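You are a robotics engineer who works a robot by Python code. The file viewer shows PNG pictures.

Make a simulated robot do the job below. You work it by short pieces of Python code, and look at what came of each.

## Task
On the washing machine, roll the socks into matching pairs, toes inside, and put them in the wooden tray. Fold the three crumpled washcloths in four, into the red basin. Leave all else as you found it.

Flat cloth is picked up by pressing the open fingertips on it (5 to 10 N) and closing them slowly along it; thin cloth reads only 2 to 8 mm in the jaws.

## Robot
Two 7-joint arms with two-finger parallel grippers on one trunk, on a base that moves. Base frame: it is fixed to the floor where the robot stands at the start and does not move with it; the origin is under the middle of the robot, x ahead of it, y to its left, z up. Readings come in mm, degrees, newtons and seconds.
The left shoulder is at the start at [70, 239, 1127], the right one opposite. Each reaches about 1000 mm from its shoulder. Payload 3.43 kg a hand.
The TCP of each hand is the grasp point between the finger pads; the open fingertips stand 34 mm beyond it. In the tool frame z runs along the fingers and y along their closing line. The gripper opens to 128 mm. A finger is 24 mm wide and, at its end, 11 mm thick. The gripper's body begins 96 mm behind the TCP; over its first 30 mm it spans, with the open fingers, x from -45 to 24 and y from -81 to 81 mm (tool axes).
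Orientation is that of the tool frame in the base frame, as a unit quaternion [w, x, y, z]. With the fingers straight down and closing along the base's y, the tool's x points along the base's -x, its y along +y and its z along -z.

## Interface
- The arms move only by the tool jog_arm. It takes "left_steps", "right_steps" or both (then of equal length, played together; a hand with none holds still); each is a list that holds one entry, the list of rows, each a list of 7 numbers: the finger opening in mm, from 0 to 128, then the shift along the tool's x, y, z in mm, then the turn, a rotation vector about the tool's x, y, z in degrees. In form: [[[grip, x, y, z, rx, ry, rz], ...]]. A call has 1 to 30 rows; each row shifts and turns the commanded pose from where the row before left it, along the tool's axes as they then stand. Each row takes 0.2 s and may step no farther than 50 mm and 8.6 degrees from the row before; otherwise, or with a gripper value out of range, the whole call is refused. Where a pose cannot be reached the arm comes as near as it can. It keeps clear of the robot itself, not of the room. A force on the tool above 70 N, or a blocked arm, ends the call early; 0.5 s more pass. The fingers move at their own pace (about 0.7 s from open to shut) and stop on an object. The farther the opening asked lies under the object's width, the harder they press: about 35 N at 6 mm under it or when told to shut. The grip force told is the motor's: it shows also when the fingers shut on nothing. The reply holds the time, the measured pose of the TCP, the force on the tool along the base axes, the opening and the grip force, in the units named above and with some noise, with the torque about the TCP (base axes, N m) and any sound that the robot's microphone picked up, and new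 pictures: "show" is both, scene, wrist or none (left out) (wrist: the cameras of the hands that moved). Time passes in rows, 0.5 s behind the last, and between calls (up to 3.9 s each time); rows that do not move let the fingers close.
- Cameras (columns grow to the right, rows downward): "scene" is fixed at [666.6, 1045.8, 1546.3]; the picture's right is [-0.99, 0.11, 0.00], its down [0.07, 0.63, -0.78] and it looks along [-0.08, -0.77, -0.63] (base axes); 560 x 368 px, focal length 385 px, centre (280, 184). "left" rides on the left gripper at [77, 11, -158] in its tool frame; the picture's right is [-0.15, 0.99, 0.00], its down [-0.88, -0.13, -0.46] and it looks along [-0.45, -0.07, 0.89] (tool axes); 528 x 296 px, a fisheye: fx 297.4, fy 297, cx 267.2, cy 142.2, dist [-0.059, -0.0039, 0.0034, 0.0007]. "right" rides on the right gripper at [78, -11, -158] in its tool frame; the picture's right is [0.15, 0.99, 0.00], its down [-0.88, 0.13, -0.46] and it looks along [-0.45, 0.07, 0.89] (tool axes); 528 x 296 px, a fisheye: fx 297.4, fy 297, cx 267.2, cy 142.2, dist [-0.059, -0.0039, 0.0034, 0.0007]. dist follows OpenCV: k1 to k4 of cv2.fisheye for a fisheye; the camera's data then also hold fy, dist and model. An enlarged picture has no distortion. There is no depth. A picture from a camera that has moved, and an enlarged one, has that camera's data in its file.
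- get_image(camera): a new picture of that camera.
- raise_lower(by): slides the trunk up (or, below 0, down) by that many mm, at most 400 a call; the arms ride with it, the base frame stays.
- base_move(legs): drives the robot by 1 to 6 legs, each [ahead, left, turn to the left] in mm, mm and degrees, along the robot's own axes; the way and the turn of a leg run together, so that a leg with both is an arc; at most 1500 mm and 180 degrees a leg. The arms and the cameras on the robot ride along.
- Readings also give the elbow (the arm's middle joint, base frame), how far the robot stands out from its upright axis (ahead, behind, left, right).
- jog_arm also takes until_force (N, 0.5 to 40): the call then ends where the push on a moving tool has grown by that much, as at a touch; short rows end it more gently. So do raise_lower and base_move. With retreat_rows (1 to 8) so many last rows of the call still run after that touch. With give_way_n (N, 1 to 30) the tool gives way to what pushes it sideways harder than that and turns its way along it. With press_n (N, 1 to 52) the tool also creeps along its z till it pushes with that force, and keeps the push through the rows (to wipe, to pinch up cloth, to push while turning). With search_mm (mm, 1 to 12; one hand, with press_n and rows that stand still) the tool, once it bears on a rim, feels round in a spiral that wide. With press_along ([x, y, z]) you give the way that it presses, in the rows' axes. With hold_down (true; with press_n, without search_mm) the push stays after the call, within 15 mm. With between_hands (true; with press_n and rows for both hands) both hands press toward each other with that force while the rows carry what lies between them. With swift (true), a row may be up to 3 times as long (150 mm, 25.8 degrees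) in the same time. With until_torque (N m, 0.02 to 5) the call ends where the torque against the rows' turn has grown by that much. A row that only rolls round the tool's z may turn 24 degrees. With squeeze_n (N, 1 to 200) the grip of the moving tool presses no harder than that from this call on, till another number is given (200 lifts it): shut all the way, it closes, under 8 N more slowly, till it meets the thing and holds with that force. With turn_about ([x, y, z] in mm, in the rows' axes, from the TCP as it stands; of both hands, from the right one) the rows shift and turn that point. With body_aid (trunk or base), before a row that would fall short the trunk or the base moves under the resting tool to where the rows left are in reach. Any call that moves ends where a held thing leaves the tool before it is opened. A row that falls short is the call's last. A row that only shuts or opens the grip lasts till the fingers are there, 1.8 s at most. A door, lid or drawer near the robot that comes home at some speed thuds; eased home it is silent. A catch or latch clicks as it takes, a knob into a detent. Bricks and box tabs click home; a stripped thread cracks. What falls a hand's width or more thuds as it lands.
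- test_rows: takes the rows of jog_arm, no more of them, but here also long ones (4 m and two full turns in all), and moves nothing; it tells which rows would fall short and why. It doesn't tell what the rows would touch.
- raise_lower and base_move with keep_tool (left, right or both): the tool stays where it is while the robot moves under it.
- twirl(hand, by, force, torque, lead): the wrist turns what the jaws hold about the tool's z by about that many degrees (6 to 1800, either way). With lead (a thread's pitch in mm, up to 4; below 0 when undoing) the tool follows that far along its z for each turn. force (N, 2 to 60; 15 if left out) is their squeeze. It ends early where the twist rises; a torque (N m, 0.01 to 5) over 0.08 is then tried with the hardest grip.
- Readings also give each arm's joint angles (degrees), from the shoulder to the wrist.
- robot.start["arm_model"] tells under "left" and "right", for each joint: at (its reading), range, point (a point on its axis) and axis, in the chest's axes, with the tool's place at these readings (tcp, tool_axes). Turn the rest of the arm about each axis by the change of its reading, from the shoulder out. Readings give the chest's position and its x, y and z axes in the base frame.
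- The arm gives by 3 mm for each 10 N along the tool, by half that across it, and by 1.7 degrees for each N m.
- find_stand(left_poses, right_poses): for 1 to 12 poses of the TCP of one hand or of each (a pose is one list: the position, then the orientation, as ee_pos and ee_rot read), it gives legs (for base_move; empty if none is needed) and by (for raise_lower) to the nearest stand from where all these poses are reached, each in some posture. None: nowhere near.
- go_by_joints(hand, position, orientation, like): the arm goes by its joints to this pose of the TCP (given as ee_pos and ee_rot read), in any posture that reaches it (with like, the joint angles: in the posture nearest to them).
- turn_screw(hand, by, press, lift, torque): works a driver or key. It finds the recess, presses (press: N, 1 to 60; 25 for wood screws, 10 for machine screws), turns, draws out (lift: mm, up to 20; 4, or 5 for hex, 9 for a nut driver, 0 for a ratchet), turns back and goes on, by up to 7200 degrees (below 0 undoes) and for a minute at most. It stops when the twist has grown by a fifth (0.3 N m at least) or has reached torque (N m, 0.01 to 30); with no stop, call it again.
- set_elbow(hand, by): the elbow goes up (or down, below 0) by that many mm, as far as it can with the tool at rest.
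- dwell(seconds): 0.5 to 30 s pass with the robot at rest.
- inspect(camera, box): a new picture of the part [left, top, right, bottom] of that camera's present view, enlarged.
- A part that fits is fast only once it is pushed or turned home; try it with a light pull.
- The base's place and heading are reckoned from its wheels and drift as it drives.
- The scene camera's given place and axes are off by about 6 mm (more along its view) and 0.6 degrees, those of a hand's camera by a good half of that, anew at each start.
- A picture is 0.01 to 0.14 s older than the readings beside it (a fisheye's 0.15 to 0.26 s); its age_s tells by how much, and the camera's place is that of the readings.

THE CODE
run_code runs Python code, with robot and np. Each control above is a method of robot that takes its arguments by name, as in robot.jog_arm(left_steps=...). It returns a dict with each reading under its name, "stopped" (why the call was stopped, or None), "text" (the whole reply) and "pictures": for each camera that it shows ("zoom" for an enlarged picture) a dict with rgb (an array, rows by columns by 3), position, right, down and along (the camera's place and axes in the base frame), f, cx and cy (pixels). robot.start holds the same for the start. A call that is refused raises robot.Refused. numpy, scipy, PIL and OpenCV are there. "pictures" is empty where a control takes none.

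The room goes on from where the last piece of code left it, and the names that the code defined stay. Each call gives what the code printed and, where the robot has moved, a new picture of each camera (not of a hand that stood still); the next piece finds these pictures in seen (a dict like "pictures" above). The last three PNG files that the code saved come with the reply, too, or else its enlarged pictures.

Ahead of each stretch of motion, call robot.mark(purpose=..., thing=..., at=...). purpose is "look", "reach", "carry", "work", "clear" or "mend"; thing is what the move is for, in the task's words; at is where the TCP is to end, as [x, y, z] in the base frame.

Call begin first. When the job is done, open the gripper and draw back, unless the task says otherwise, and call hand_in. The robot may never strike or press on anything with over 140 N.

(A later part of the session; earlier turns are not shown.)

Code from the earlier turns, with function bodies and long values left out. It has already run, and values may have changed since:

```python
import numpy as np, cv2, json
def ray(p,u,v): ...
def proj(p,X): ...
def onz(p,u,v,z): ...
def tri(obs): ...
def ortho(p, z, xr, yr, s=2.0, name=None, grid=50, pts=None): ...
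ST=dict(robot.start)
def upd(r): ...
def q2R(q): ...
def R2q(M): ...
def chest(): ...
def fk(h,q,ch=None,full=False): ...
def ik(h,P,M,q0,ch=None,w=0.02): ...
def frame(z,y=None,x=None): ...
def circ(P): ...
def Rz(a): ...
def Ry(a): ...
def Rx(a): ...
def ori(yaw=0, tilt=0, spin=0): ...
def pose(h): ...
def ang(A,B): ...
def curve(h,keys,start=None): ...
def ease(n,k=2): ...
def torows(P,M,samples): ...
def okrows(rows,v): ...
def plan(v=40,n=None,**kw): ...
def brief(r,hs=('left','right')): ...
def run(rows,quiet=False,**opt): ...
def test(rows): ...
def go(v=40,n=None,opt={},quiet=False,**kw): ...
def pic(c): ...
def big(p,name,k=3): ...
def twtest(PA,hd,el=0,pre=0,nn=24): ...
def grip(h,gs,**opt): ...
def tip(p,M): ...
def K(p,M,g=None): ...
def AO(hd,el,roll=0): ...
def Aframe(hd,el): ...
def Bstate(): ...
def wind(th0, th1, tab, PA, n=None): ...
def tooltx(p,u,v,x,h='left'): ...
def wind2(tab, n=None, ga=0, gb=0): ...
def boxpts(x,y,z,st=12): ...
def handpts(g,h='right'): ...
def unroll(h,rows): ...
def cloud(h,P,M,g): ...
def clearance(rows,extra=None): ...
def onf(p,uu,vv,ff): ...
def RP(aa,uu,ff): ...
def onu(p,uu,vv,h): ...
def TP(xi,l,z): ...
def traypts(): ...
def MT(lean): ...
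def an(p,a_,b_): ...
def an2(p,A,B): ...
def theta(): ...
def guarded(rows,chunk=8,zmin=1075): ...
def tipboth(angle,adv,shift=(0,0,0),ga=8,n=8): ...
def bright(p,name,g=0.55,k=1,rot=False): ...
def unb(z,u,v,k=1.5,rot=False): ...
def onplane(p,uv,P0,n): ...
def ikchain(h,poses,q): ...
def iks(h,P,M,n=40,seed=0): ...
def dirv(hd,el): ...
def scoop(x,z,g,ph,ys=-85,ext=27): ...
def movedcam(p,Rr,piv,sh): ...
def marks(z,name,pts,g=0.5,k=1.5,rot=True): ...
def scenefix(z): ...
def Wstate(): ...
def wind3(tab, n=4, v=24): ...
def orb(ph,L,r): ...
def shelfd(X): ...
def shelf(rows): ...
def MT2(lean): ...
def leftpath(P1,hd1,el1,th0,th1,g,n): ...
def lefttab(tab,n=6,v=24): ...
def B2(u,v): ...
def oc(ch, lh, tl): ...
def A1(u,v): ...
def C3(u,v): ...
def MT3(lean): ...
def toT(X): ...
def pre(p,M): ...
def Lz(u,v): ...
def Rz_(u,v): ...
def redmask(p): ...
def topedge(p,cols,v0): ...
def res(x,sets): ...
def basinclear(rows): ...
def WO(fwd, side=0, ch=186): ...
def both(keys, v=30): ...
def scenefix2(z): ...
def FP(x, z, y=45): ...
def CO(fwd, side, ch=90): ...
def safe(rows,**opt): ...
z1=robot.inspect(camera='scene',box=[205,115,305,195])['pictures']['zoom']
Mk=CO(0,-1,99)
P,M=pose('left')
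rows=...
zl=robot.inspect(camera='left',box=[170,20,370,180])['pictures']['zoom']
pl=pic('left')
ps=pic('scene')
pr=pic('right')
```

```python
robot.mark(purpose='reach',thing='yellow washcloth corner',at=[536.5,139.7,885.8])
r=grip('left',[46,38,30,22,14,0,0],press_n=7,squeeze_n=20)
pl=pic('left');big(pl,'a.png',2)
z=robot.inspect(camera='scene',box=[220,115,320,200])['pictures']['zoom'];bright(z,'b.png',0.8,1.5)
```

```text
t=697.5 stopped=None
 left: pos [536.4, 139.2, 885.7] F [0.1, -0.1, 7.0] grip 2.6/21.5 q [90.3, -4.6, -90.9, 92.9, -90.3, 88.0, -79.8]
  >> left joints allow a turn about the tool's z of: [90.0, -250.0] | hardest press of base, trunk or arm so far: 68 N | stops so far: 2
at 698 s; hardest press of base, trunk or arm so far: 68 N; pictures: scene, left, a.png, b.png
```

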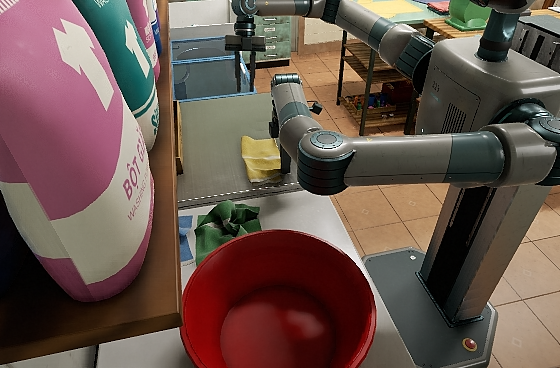

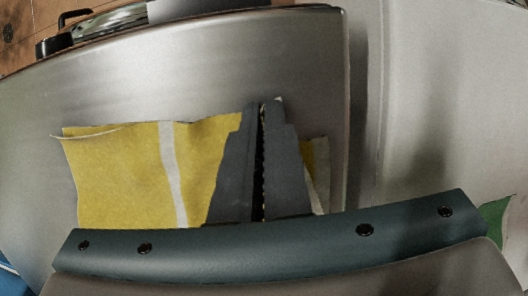

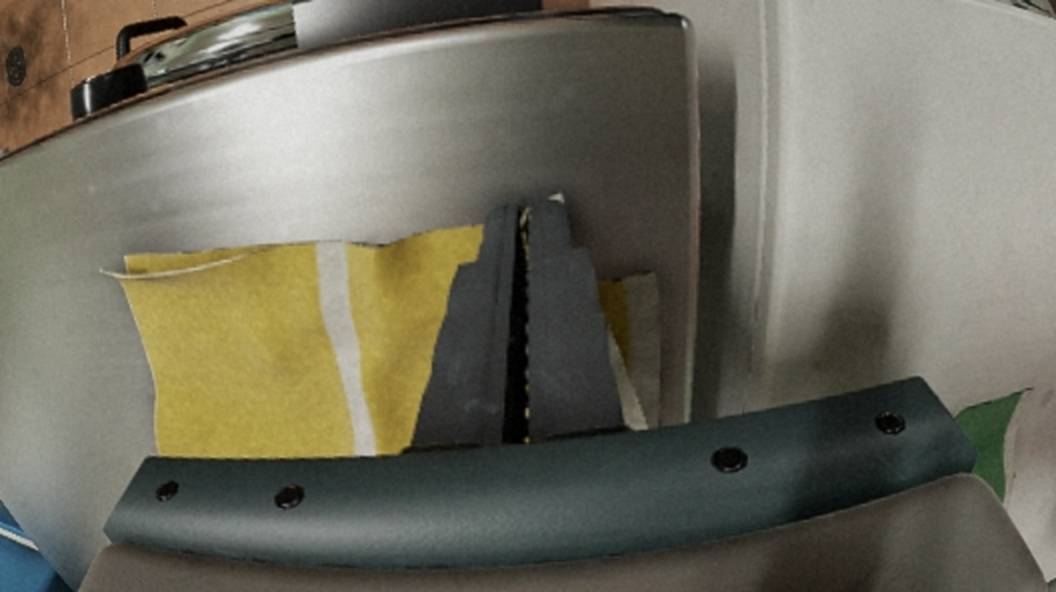

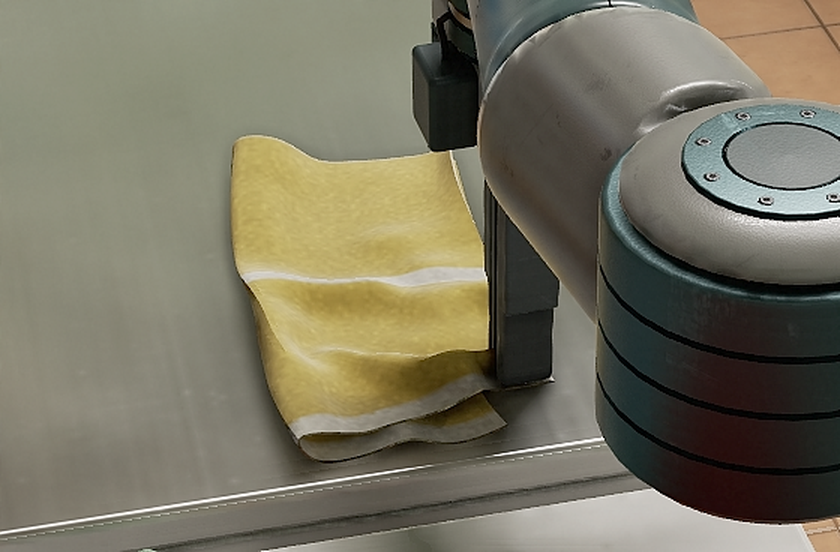

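```python
for nm,(u,v) in dict(botL=(654,271),botL2=(600,281),botLside=(660,420),topL=(562,195),botR=(125,255),mid=(340,241),nearpinch=(484,225)).items(): print(nm,onz(pl,u/2,v/2,852).round(1))
ortho(pl,852,(480,720),(-100,230),3,'a.png')
```

```text
botL [549.8 181.7 852. ]
botL2 [554.1 162.2 852. ]
botLside [620.3 192.6 852. ]
topL [521.7 147.6 852. ]
botR [544.  -43.3 852. ]
mid [539.1  67.3 852. ]
nearpinch [533.  120.9 852. ]
at 698 s; hardest press of base, trunk or arm so far: 68 N; pictures: a.png
```

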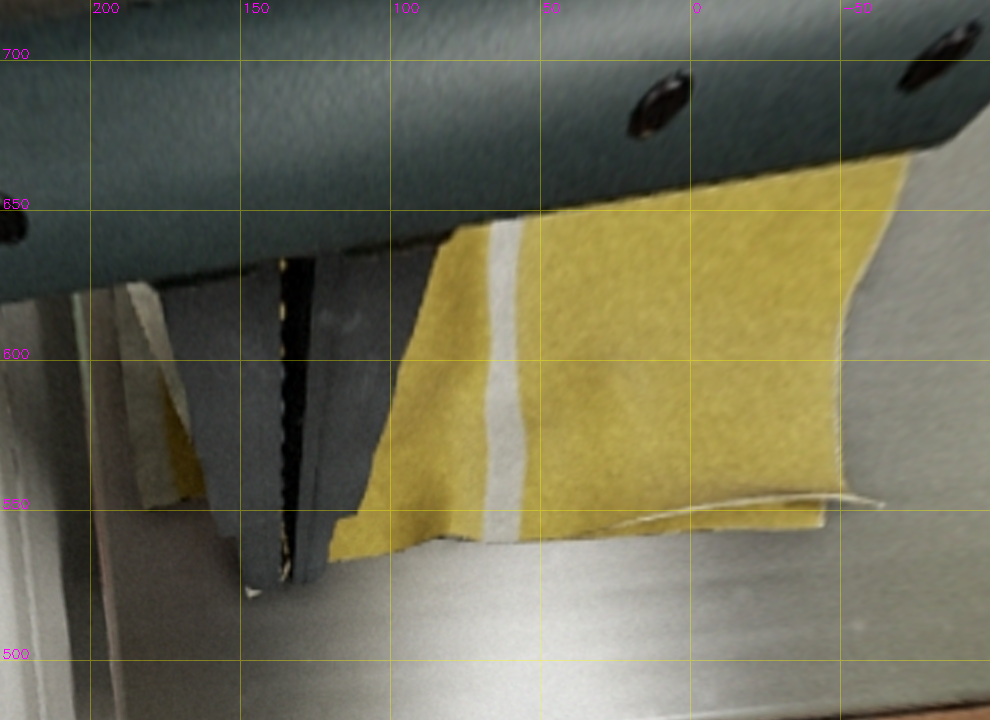

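```python
robot.mark(purpose='work',thing='yellow washcloth corner',at=[565,142,892])
rows=plan(14,left=[K((541,140,868),CO(0,-1,98),0),K((558,143,874),CO(0,0,93),0),K((565,143,858),CO(0,0,90),0)])
r=safe(rows)
pl=pic('left');ortho(pl,853,(480,720),(-100,230),3,'a.png')
z=robot.inspect(camera='scene',box=[220,115,320,200])['pictures']['zoom'];bright(z,'b.png',0.8,1.5)
```

```text
rows 5; hands 222, shelf 212, basin 252; every row is in reach
t=699.1 stopped=None
 left: pos [564.7, 144.1, 888.9] F [0.9, -0.4, 0.0] grip 2.6/21.4 q [90.5, -4.8, -90.7, 87.6, -89.4, 89.0, -93.7]
  >> left joints allow a turn about the tool's z of: [70.0, -270.0] | hardest press of base, trunk or arm so far: 68 N | stops so far: 2
at 699 s; hardest press of base, trunk or arm so far: 68 N; pictures: scene, left, a.png, b.png
```

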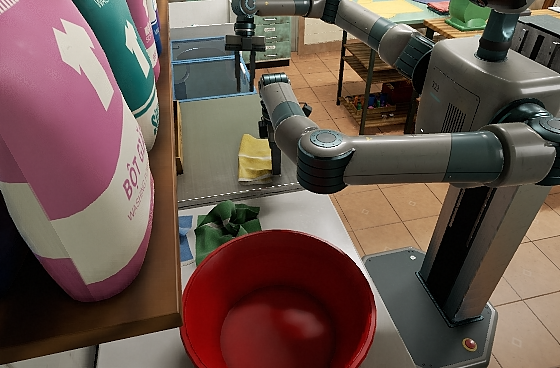

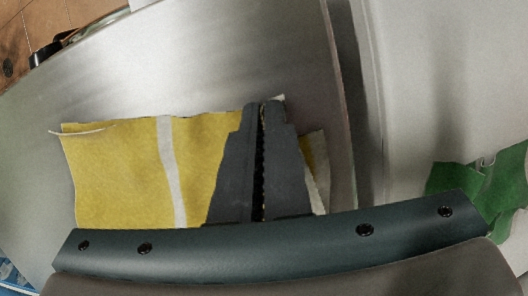

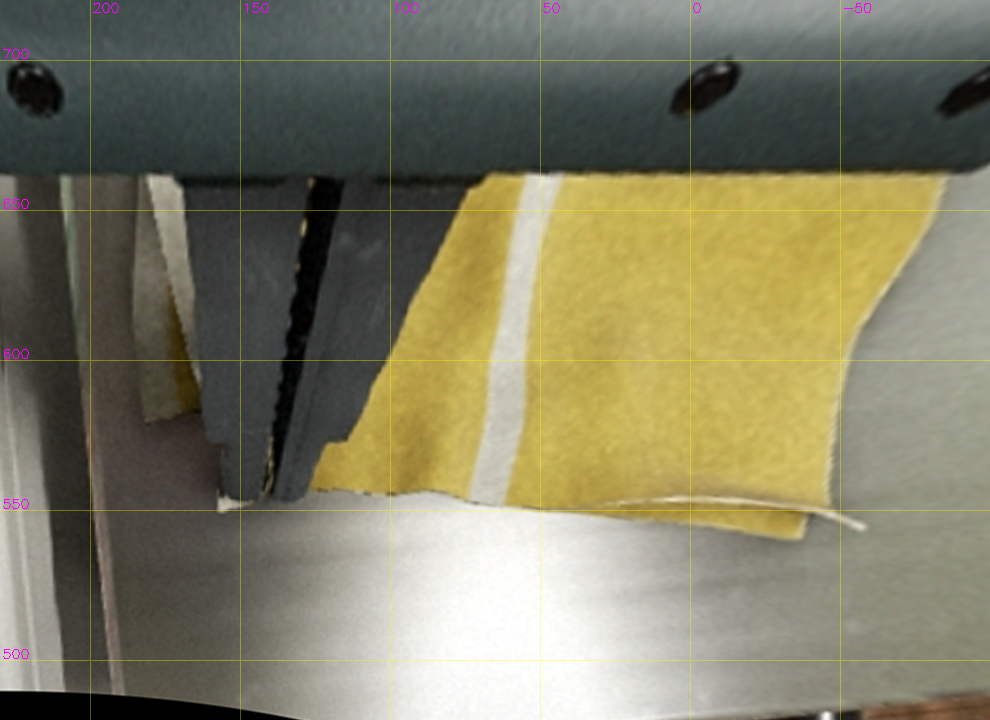

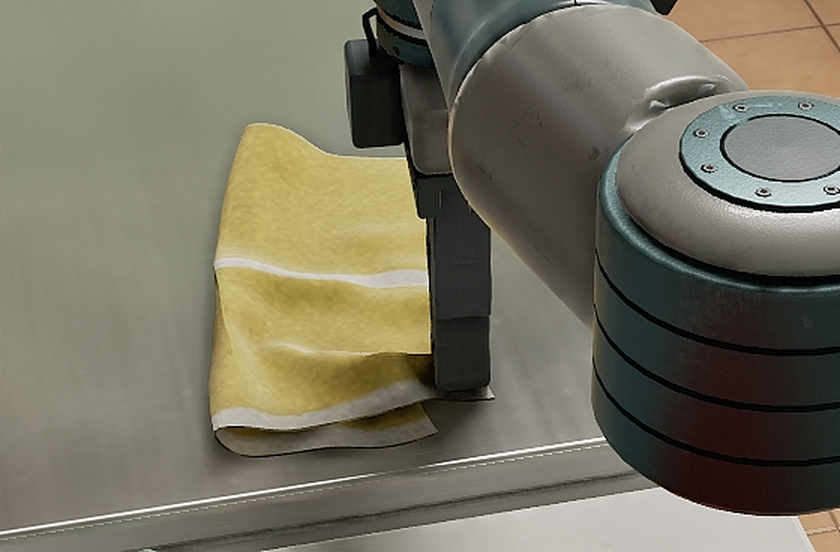

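```python
robot.mark(purpose='mend',thing='yellow washcloth corner',at=[612,130,962])
rows=plan(20,left=[K((569,139,892),CO(0,0,90),0),K((590,130,928),CO(0,0,88),0),K((614,128,930),CO(0,0,86),0)])
r=safe(rows)
pl=pic('left');ortho(pl,853,(480,740),(-100,230),3,'a.png')
z=robot.inspect(camera='scene',box=[220,115,320,200])['pictures']['zoom'];bright(z,'b.png',0.8,1.5)
```

```text
rows 7; hands 214, shelf 142, basin 253; every row is in reach
t=701.1 stopped=None
 left: pos [614.3, 127.5, 963.9] F [0.7, -0.6, -0.9] grip 2.6/21.4 q [96.2, -9.1, -86.4, 73.3, -85.0, 94.2, -107.4]
  >> left joints allow a turn about the tool's z of: [60.0, -280.0] | hardest press of base, trunk or arm so far: 68 N | stops so far: 2
at 701 s; hardest press of base, trunk or arm so far: 68 N; pictures: scene, left, a.png, b.png
```

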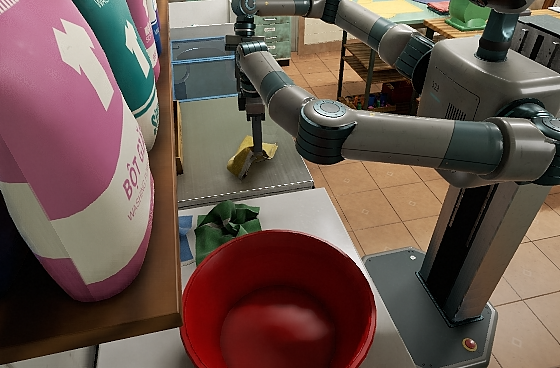

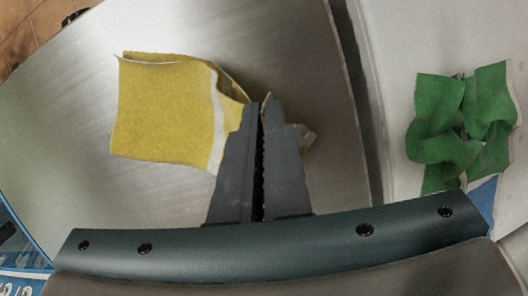

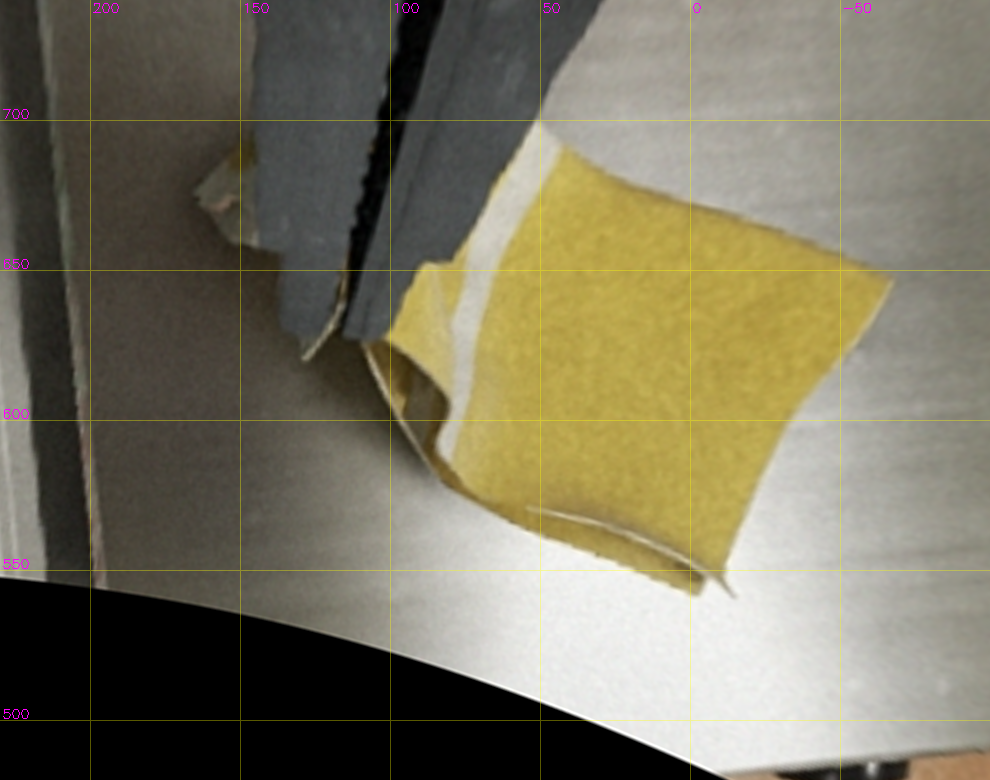

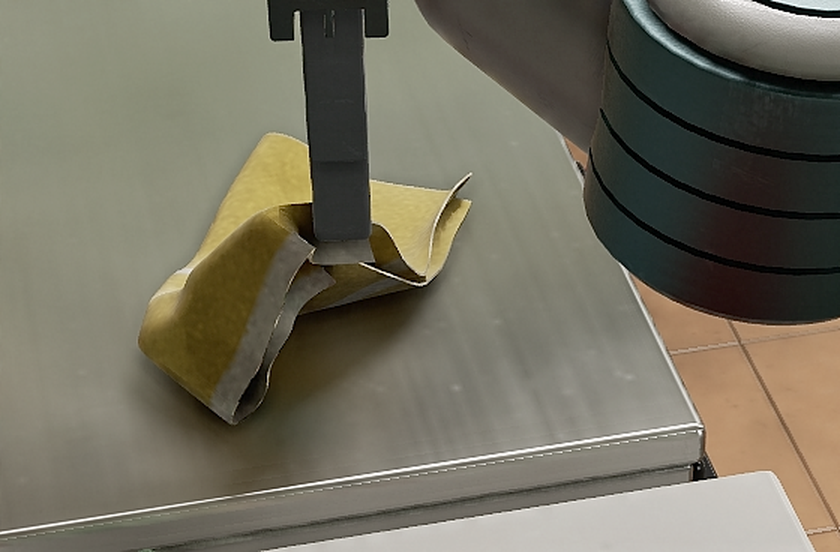

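```python
robot.mark(purpose='mend',thing='yellow washcloth',at=[617,168,894])
rows=plan(18,left=[K((612,150,900),CO(0,0,80),0),K((615,168,861),CO(0,0,72),0)])
r=safe(rows)
pl=pic('left');ortho(pl,853,(480,780),(-100,230),3,'a.png')
z=robot.inspect(camera='scene',box=[205,115,305,200])['pictures']['zoom'];bright(z,'b.png',0.8,1.5)
```

```text
rows 6; hands 218, shelf 142, basin 225; every row is in reach
t=702.8 stopped=None
 left: pos [615.8, 167.4, 894.8] F [0.6, -0.4, -0.2] grip 2.6/21.1 q [90.6, -3.3, -89.9, 80.2, -89.3, 89.9, -120.5]
  >> left joints allow a turn about the tool's z of: [50.0, -290.0] | hardest press of base, trunk or arm so far: 68 N | stops so far: 2
at 703 s; hardest press of base, trunk or arm so far: 68 N; pictures: scene, left, a.png, b.png
```

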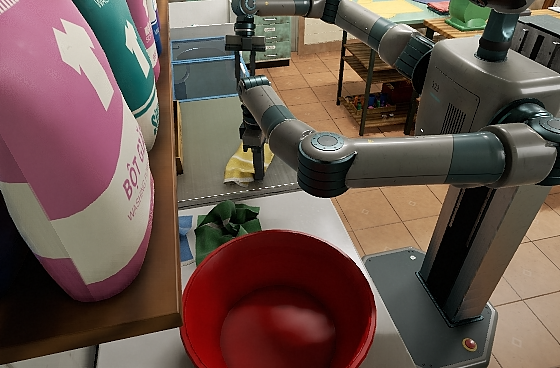

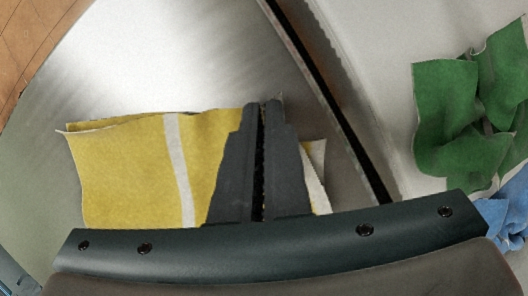

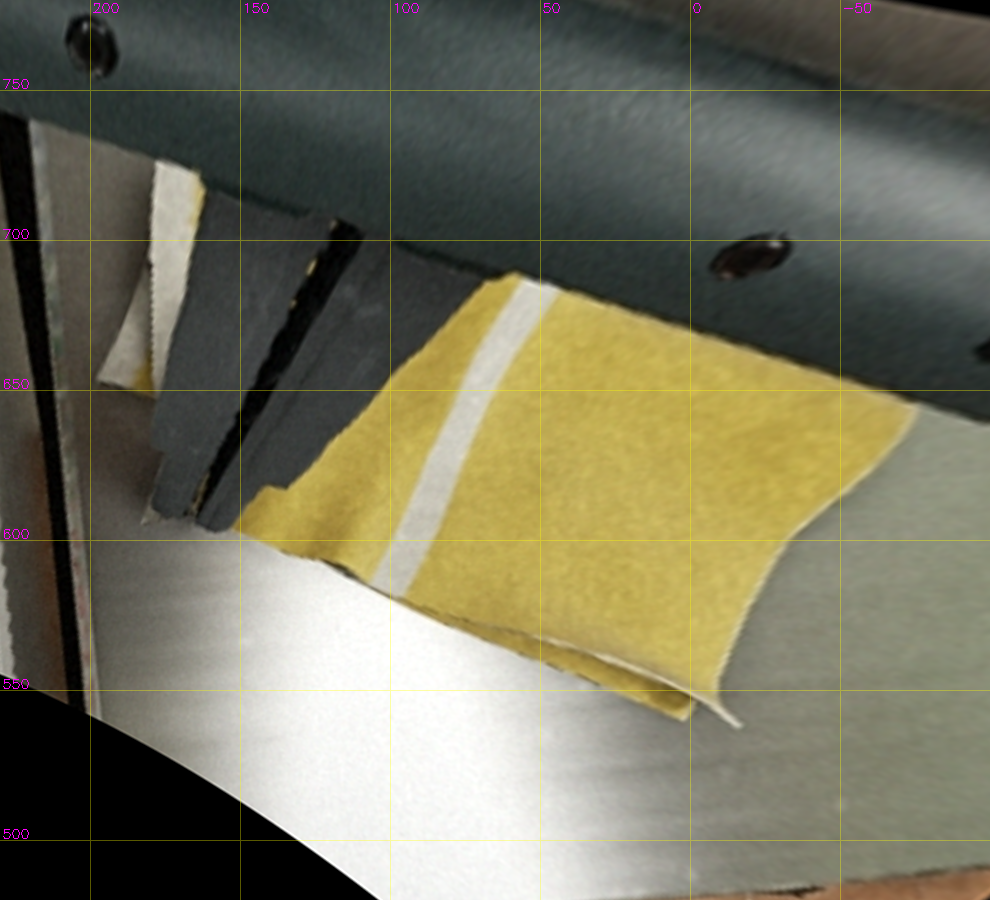

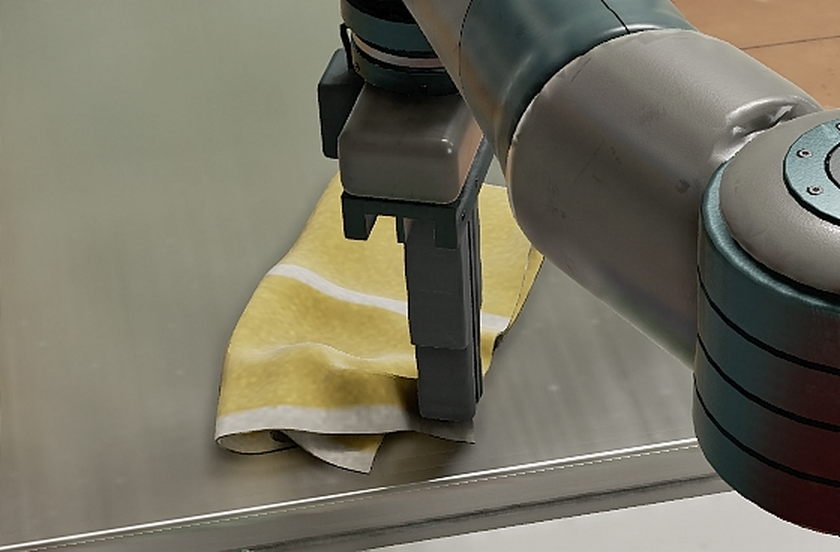

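```python
robot.mark(purpose='clear',thing='yellow washcloth',at=[650,165,985])
M=CO(0,0,72);o=dirv(72,0)
rows=plan(25,left=[K(np.array((615,168,862))+o*10,M,24),K(np.array((615,168,868))+o*18,M,44),K((622,184,905),M,46),K((640,172,950),M,46)])
r=safe(rows)
pl=pic('left');ortho(pl,853,(480,780),(-100,230),3,'a.png')
z=robot.inspect(camera='scene',box=[205,115,305,200])['pictures']['zoom'];bright(z,'b.png',0.8,1.5)
```

```text
rows 6; hands 244, shelf 101, basin 209; every row is in reach
t=704.4 stopped=None
 left: pos [639.0, 172.5, 983.8] F [0.9, -0.3, -0.7] grip 45.5/0.0 q [97.4, -4.2, -85.5, 73.9, -84.1, 95.6, -125.3]
  >> left joints allow a turn about the tool's z of: [40.0, -300.0] | hardest press of base, trunk or arm so far: 68 N | stops so far: 2
at 704 s; hardest press of base, trunk or arm so far: 68 N; pictures: scene, left, a.png, b.png
```

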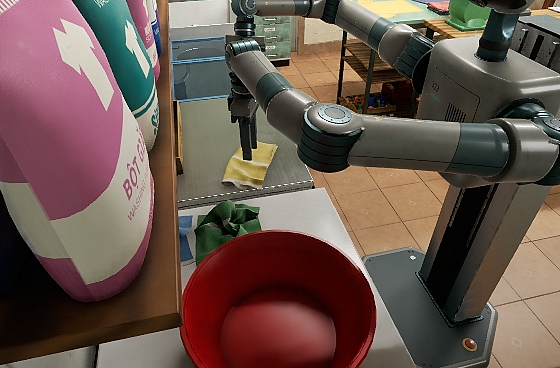

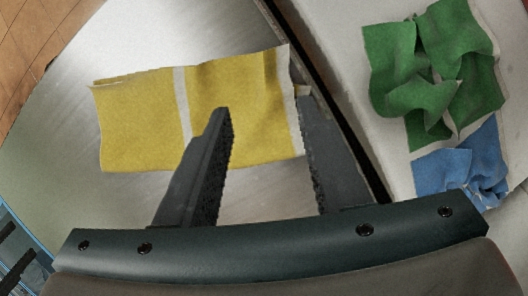

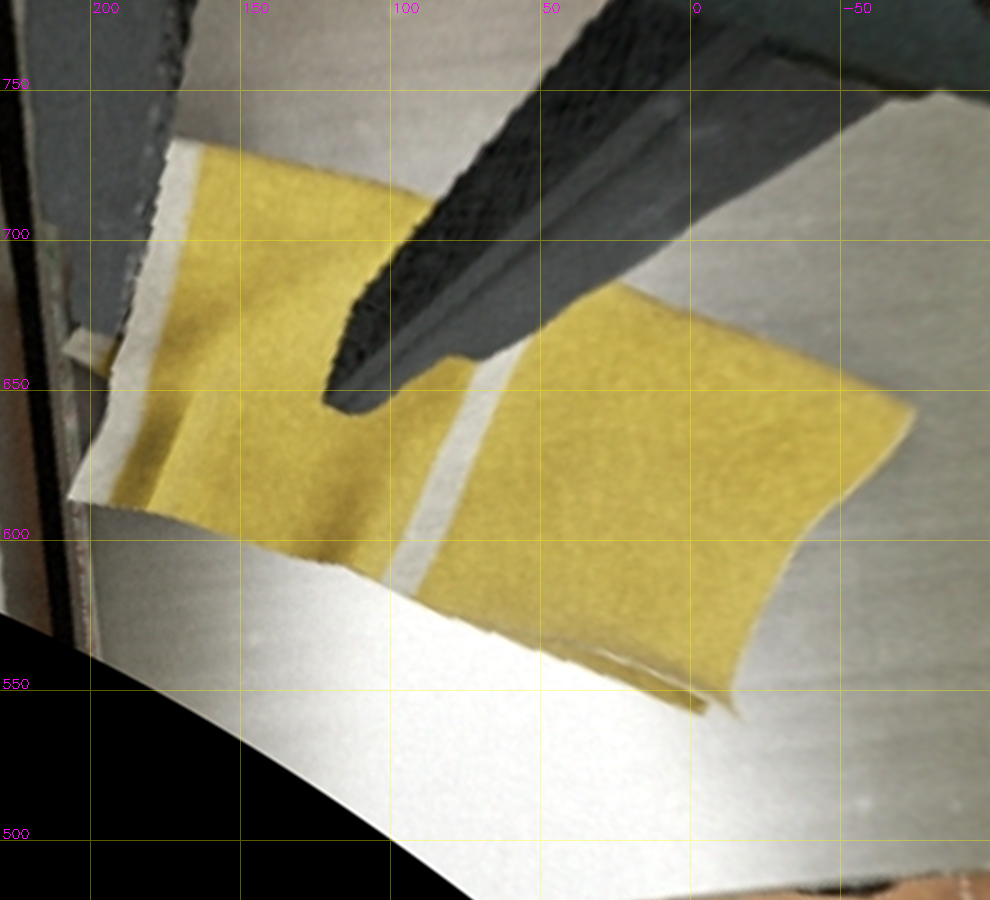

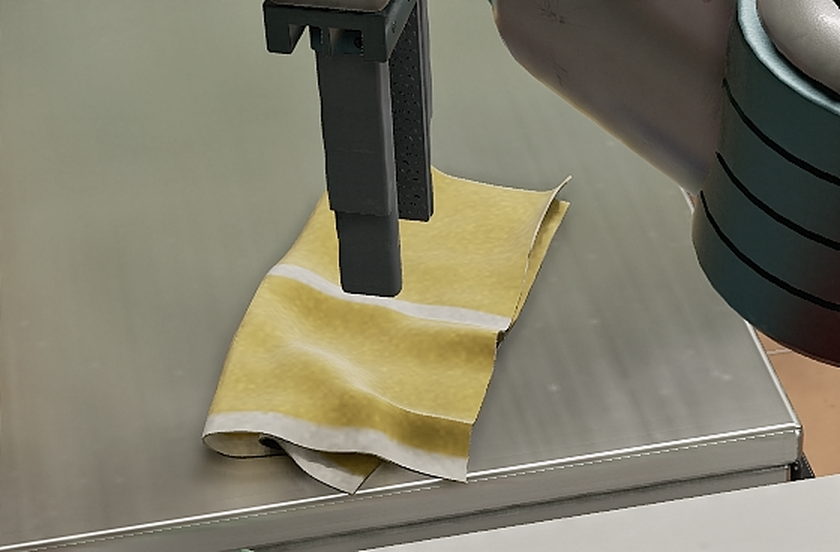

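```python
z1=robot.inspect(camera='scene',box=[222,160,272,200])['pictures']['zoom'];bright(z1,'a.png',0.7,1.5)
z2=robot.inspect(camera='left',box=[230,30,350,170])['pictures']['zoom'];bright(z2,'b.png',0.7,1.5,True)
z3=robot.inspect(camera='right',box=[215,105,315,240])['pictures']['zoom'];bright(z3,'c.png',0.7,1.5)
```

```text
at 704 s; hardest press of base, trunk or arm so far: 68 N; pictures: a.png, b.png, c.png
```

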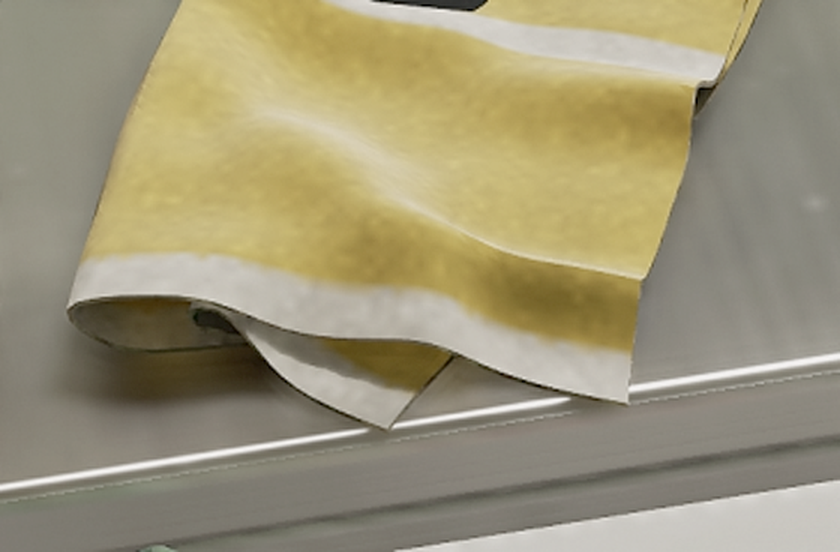

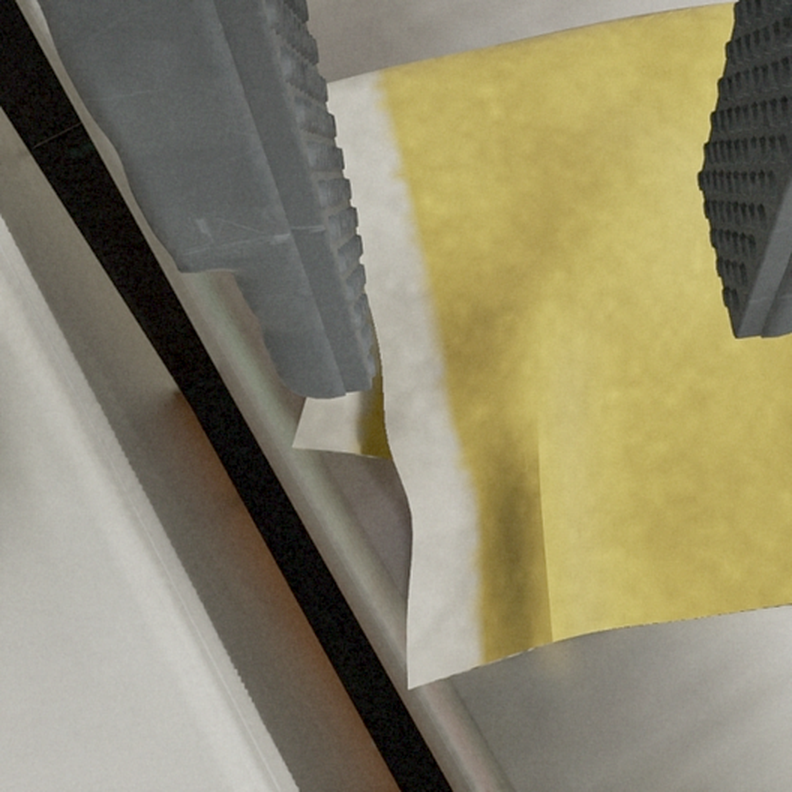

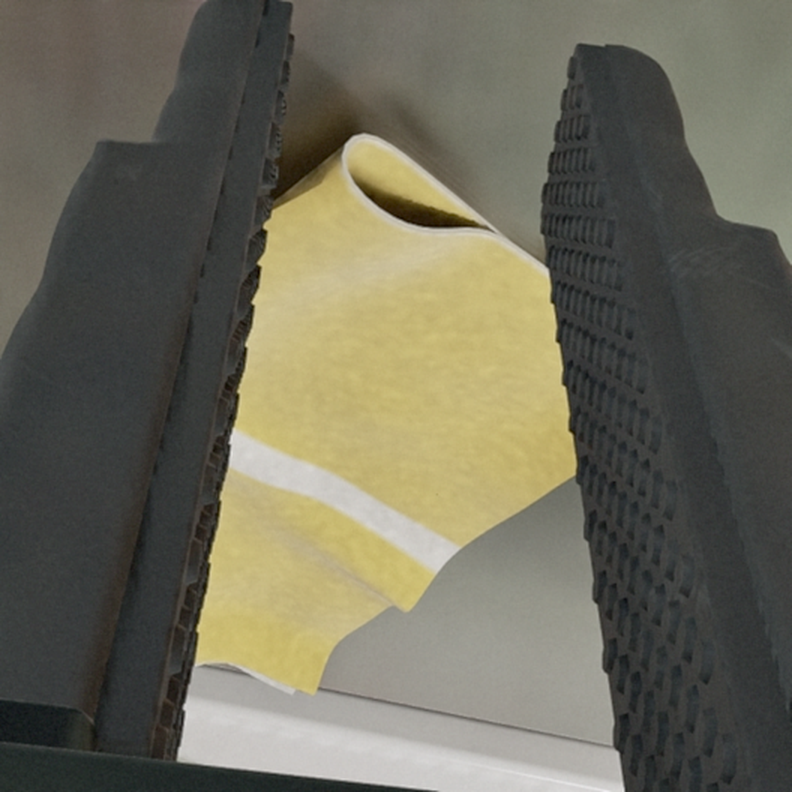

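```python
for u,v in [(385,150),(440,187),(495,230),(548,270)]:
    print(onz(z3,*unb(z3,u,v),852.5).round(1))
z4=robot.inspect(camera='left',box=[60,60,190,190])['pictures']['zoom']
ortho(z4,853,(520,700),(-100,60),5,'a.png',grid=20)
ortho(z3,853,(520,700),(-100,60),5,'b.png',grid=20)
print(pose('right'),pose('left'))
```

```text
[630.  -40.  852.5]
[615.4 -32.9 852.5]
[599.7 -23.7 852.5]
[584.2 -14.9 852.5]
(array([ 630.1, -181.8, 1001.4]), array([[ 0.10093885, -0.99179481,  0.07845003],
       [-0.93823419, -0.06866376,  0.33911928],
       [-0.33095006, -0.10783481, -0.93746664]])) (array([639. , 172.5, 983.8]), array([[-9.51351400e-01,  3.08107800e-01, -3.11850000e-04],
       [ 3.08107800e-01,  9.51349401e-01, -1.97505000e-03],
       [-3.11850000e-04, -1.97505000e-03, -9.99998001e-01]]))
at 704 s; hardest press of base, trunk or arm so far: 68 N; pictures: a.png, b.png
```

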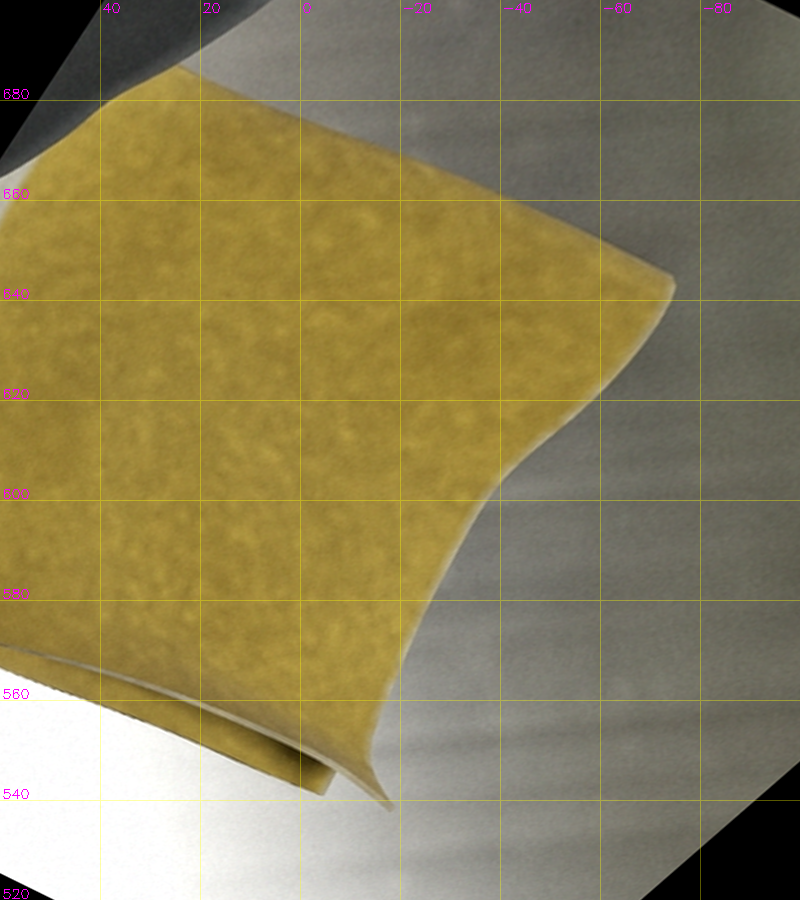

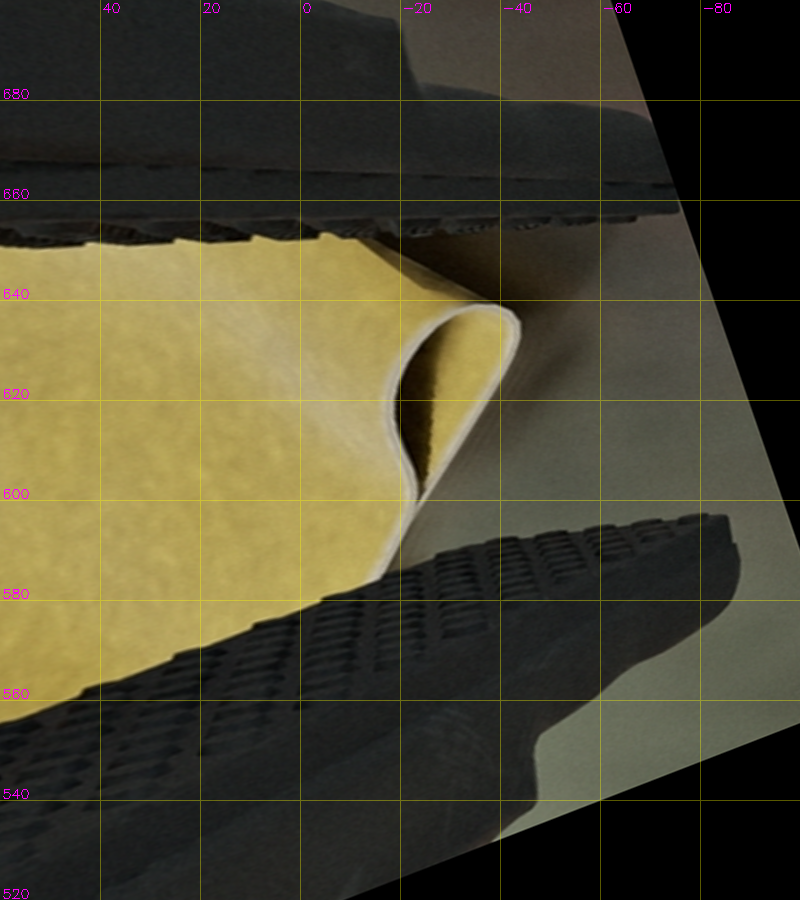

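```python
robot.mark(purpose='reach',thing='yellow washcloth',at=[597,-9,912])
d66=dirv(66,0);edge=np.array([590,-24,0.]);cc=edge+19*d66
MR=oc(246,66,3)
rows=plan(40,left=[K((570,225,975),CO(8,-8,80),46),K((520,270,985),CO(18,-22,84),46)],
 right=[K((615,-70,940),oc(222,80,10),46),K((cc[0],cc[1],880),MR,46)])
r=safe(rows)
pr=pic('right');zr=robot.inspect(camera='right',box=[170,30,370,230])['pictures']['zoom'];bright(zr,'a.png',0.7,1.2)
ortho(zr,854,(520,700),(-100,60),5,'b.png',grid=20)
```

```text
rows 10; hands 170, shelf 110, basin 143; every row is in reach
t=706.9 stopped=None
 left: pos [512.1, 283.3, 1015.0] F [1.7, -4.1, -1.4] grip 45.5/0.1 q [92.8, 26.8, -75.5, 127.8, -95.7, 78.5, -93.4]
 right: pos [596.9, -8.5, 914.1] F [-0.1, -0.8, 0.3] grip 45.5/0.0 q [108.8, 59.2, -110.6, 117.0, -83.3, 78.8, 85.6]
  >> left joints allow a turn about the tool's z of: [80.0, -270.0] | right joints allow a turn about the tool's z of: [80.0, -250.0] | hardest press of base, trunk or arm so far: 68 N | stops so far: 2
at 707 s; hardest press of base, trunk or arm so far: 68 N; pictures: scene, right, left, a.png, b.png
```

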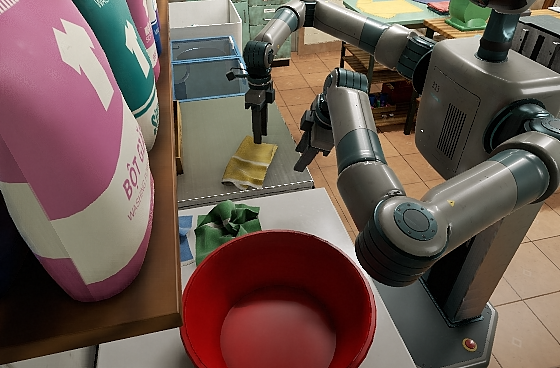

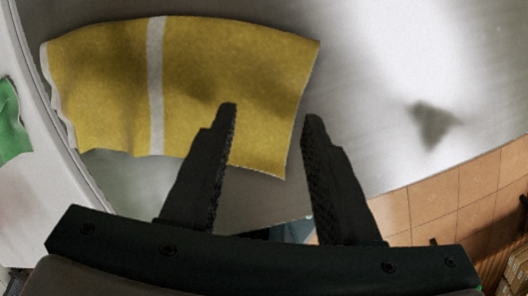

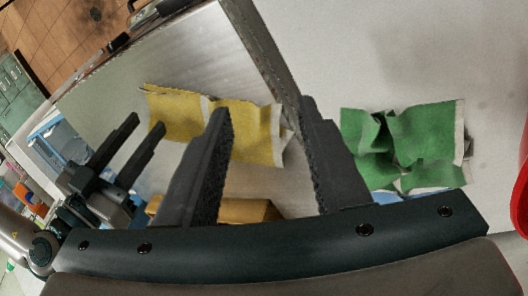

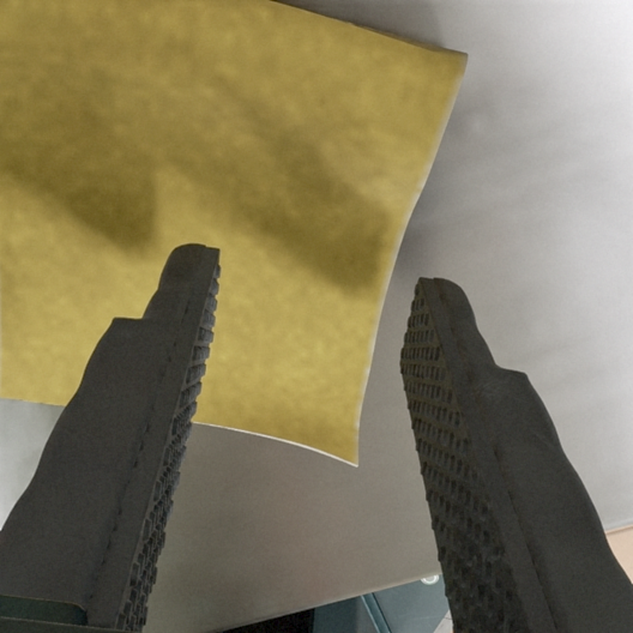

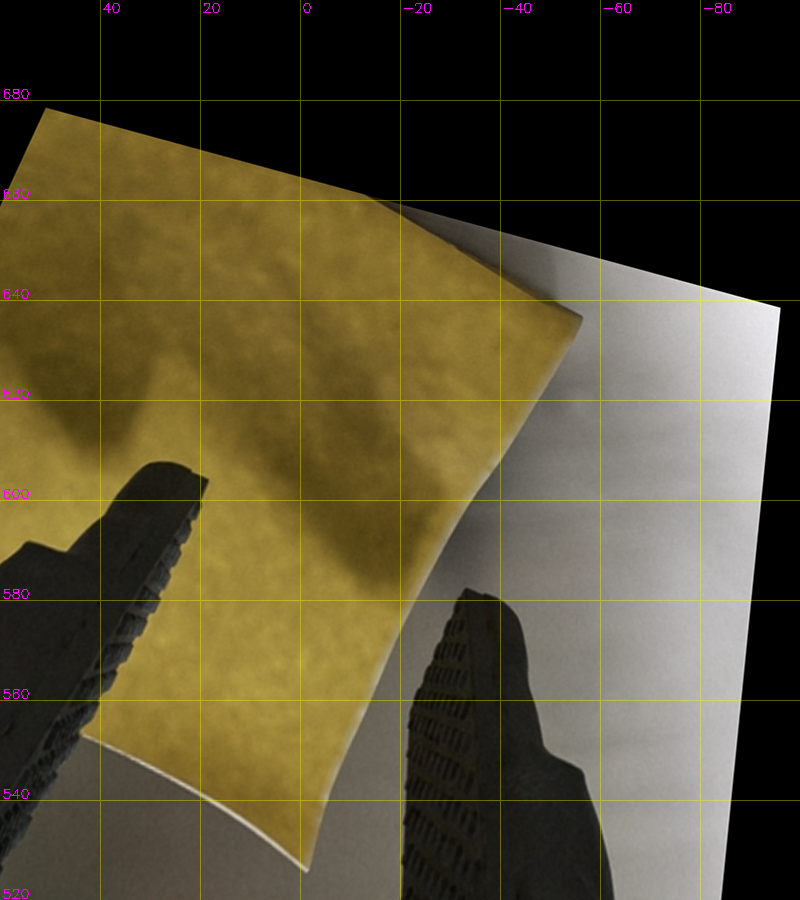

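```python
robot.mark(purpose='reach',thing='yellow washcloth',at=[595,-13,887])
t0=np.array(ST['right_wrist_torque']);f0=np.array(ST['right_force'])
rows=plan(15,right=[K((596,-11.5,856),MR,46)])
r=run(rows)
r=grip('right',[46]*6,press_n=7,squeeze_n=25)
P,M=pose('right');dt=np.array(r['right_wrist_torque'])-t0;df=np.array(r['right_force'])-f0
print('tip',P+34*M[:,2],'dF',M.T@df,'dT',M.T@dt)
zr=robot.inspect(camera='right',box=[190,50,350,210])['pictures']['zoom'];bright(zr,'a.png',0.7,1.2)
```

```text
t=707.8 stopped=None
 right: pos [594.7, -13.2, 890.1] F [0.0, -0.5, 0.3] grip 45.5/0.0 q [107.6, 59.7, -112.9, 117.4, -85.5, 76.1, 85.5]
  >> right joints allow a turn about the tool's z of: [80.0, -250.0] | hardest press of base, trunk or arm so far: 68 N | stops so far: 2
t=709.2 stopped=None
 right: pos [595.4, -12.1, 885.1] F [-0.7, -0.8, 8.2] grip 45.5/0.8 q [107.0, 58.9, -113.1, 117.0, -86.1, 76.3, 86.0]
  >> right joints allow a turn about the tool's z of: [80.0, -250.0] | hardest press of base, trunk or arm so far: 68 N | stops so far: 2
tip [595.948806   -10.82670482 851.12828336] dF [-0.55199027 -0.07816798 -7.90311309] dT [-0.47724229 -0.03872913  0.01182578]
at 709 s; hardest press of base, trunk or arm so far: 68 N; pictures: scene, right, a.png
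```

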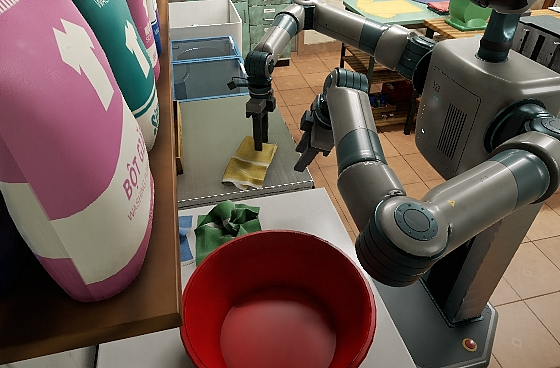

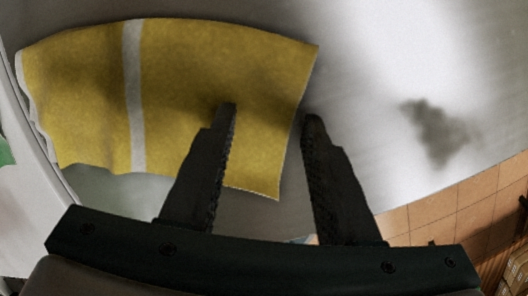

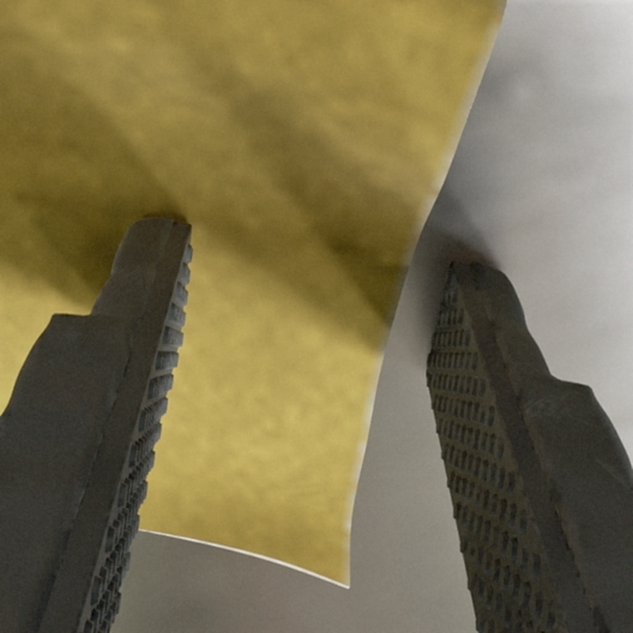

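```python
robot.mark(purpose='reach',thing='yellow washcloth',at=[606,13,886])
MR=oc(246,66,2.0)
c1=np.array([596,-10.8,0])+5.5*d66
r=run(plan(10,right=[K((c1[0]-1,c1[1]-2,856),MR,46),K((c1[0],c1[1],853),MR,46)]),quiet=True)
# tool +y is the outer finger: shift along -y by half of each closing step
ws=[46]*5+[42,37,32,27,22,17,12,7,0,0,0]
rows=[];wp=46
for w in ws:
    we=max(w,5)
    rows.append([w,0,-(wp-we)/2,0,0,0,0]);wp=we
r=run({'right':rows},press_n=7,squeeze_n=25)
zr=robot.inspect(camera='right',box=[190,50,350,210])['pictures']['zoom'];bright(zr,'a.png',0.7,1.2)
z=robot.inspect(camera='left',box=[110,60,250,200])['pictures']['zoom'];bright(z,'b.png',0.7,1.2,True)
z=robot.inspect(camera='scene',box=[205,115,305,200])['pictures']['zoom'];bright(z,'c.png',0.8,1.5)
```

```text
t=713.5 stopped=None
 right: pos [606.4, 12.2, 885.7] F [0.1, -1.1, 7.0] grip 4.6/20.0 q [106.0, 55.6, -112.0, 115.7, -86.0, 75.5, 88.2]
  >> right joints allow a turn about the tool's z of: [80.0, -260.0] | hardest press of base, trunk or arm so far: 68 N | stops so far: 2
at 714 s; hardest press of base, trunk or arm so far: 68 N; pictures: scene, right, a.png, b.png, c.png
```

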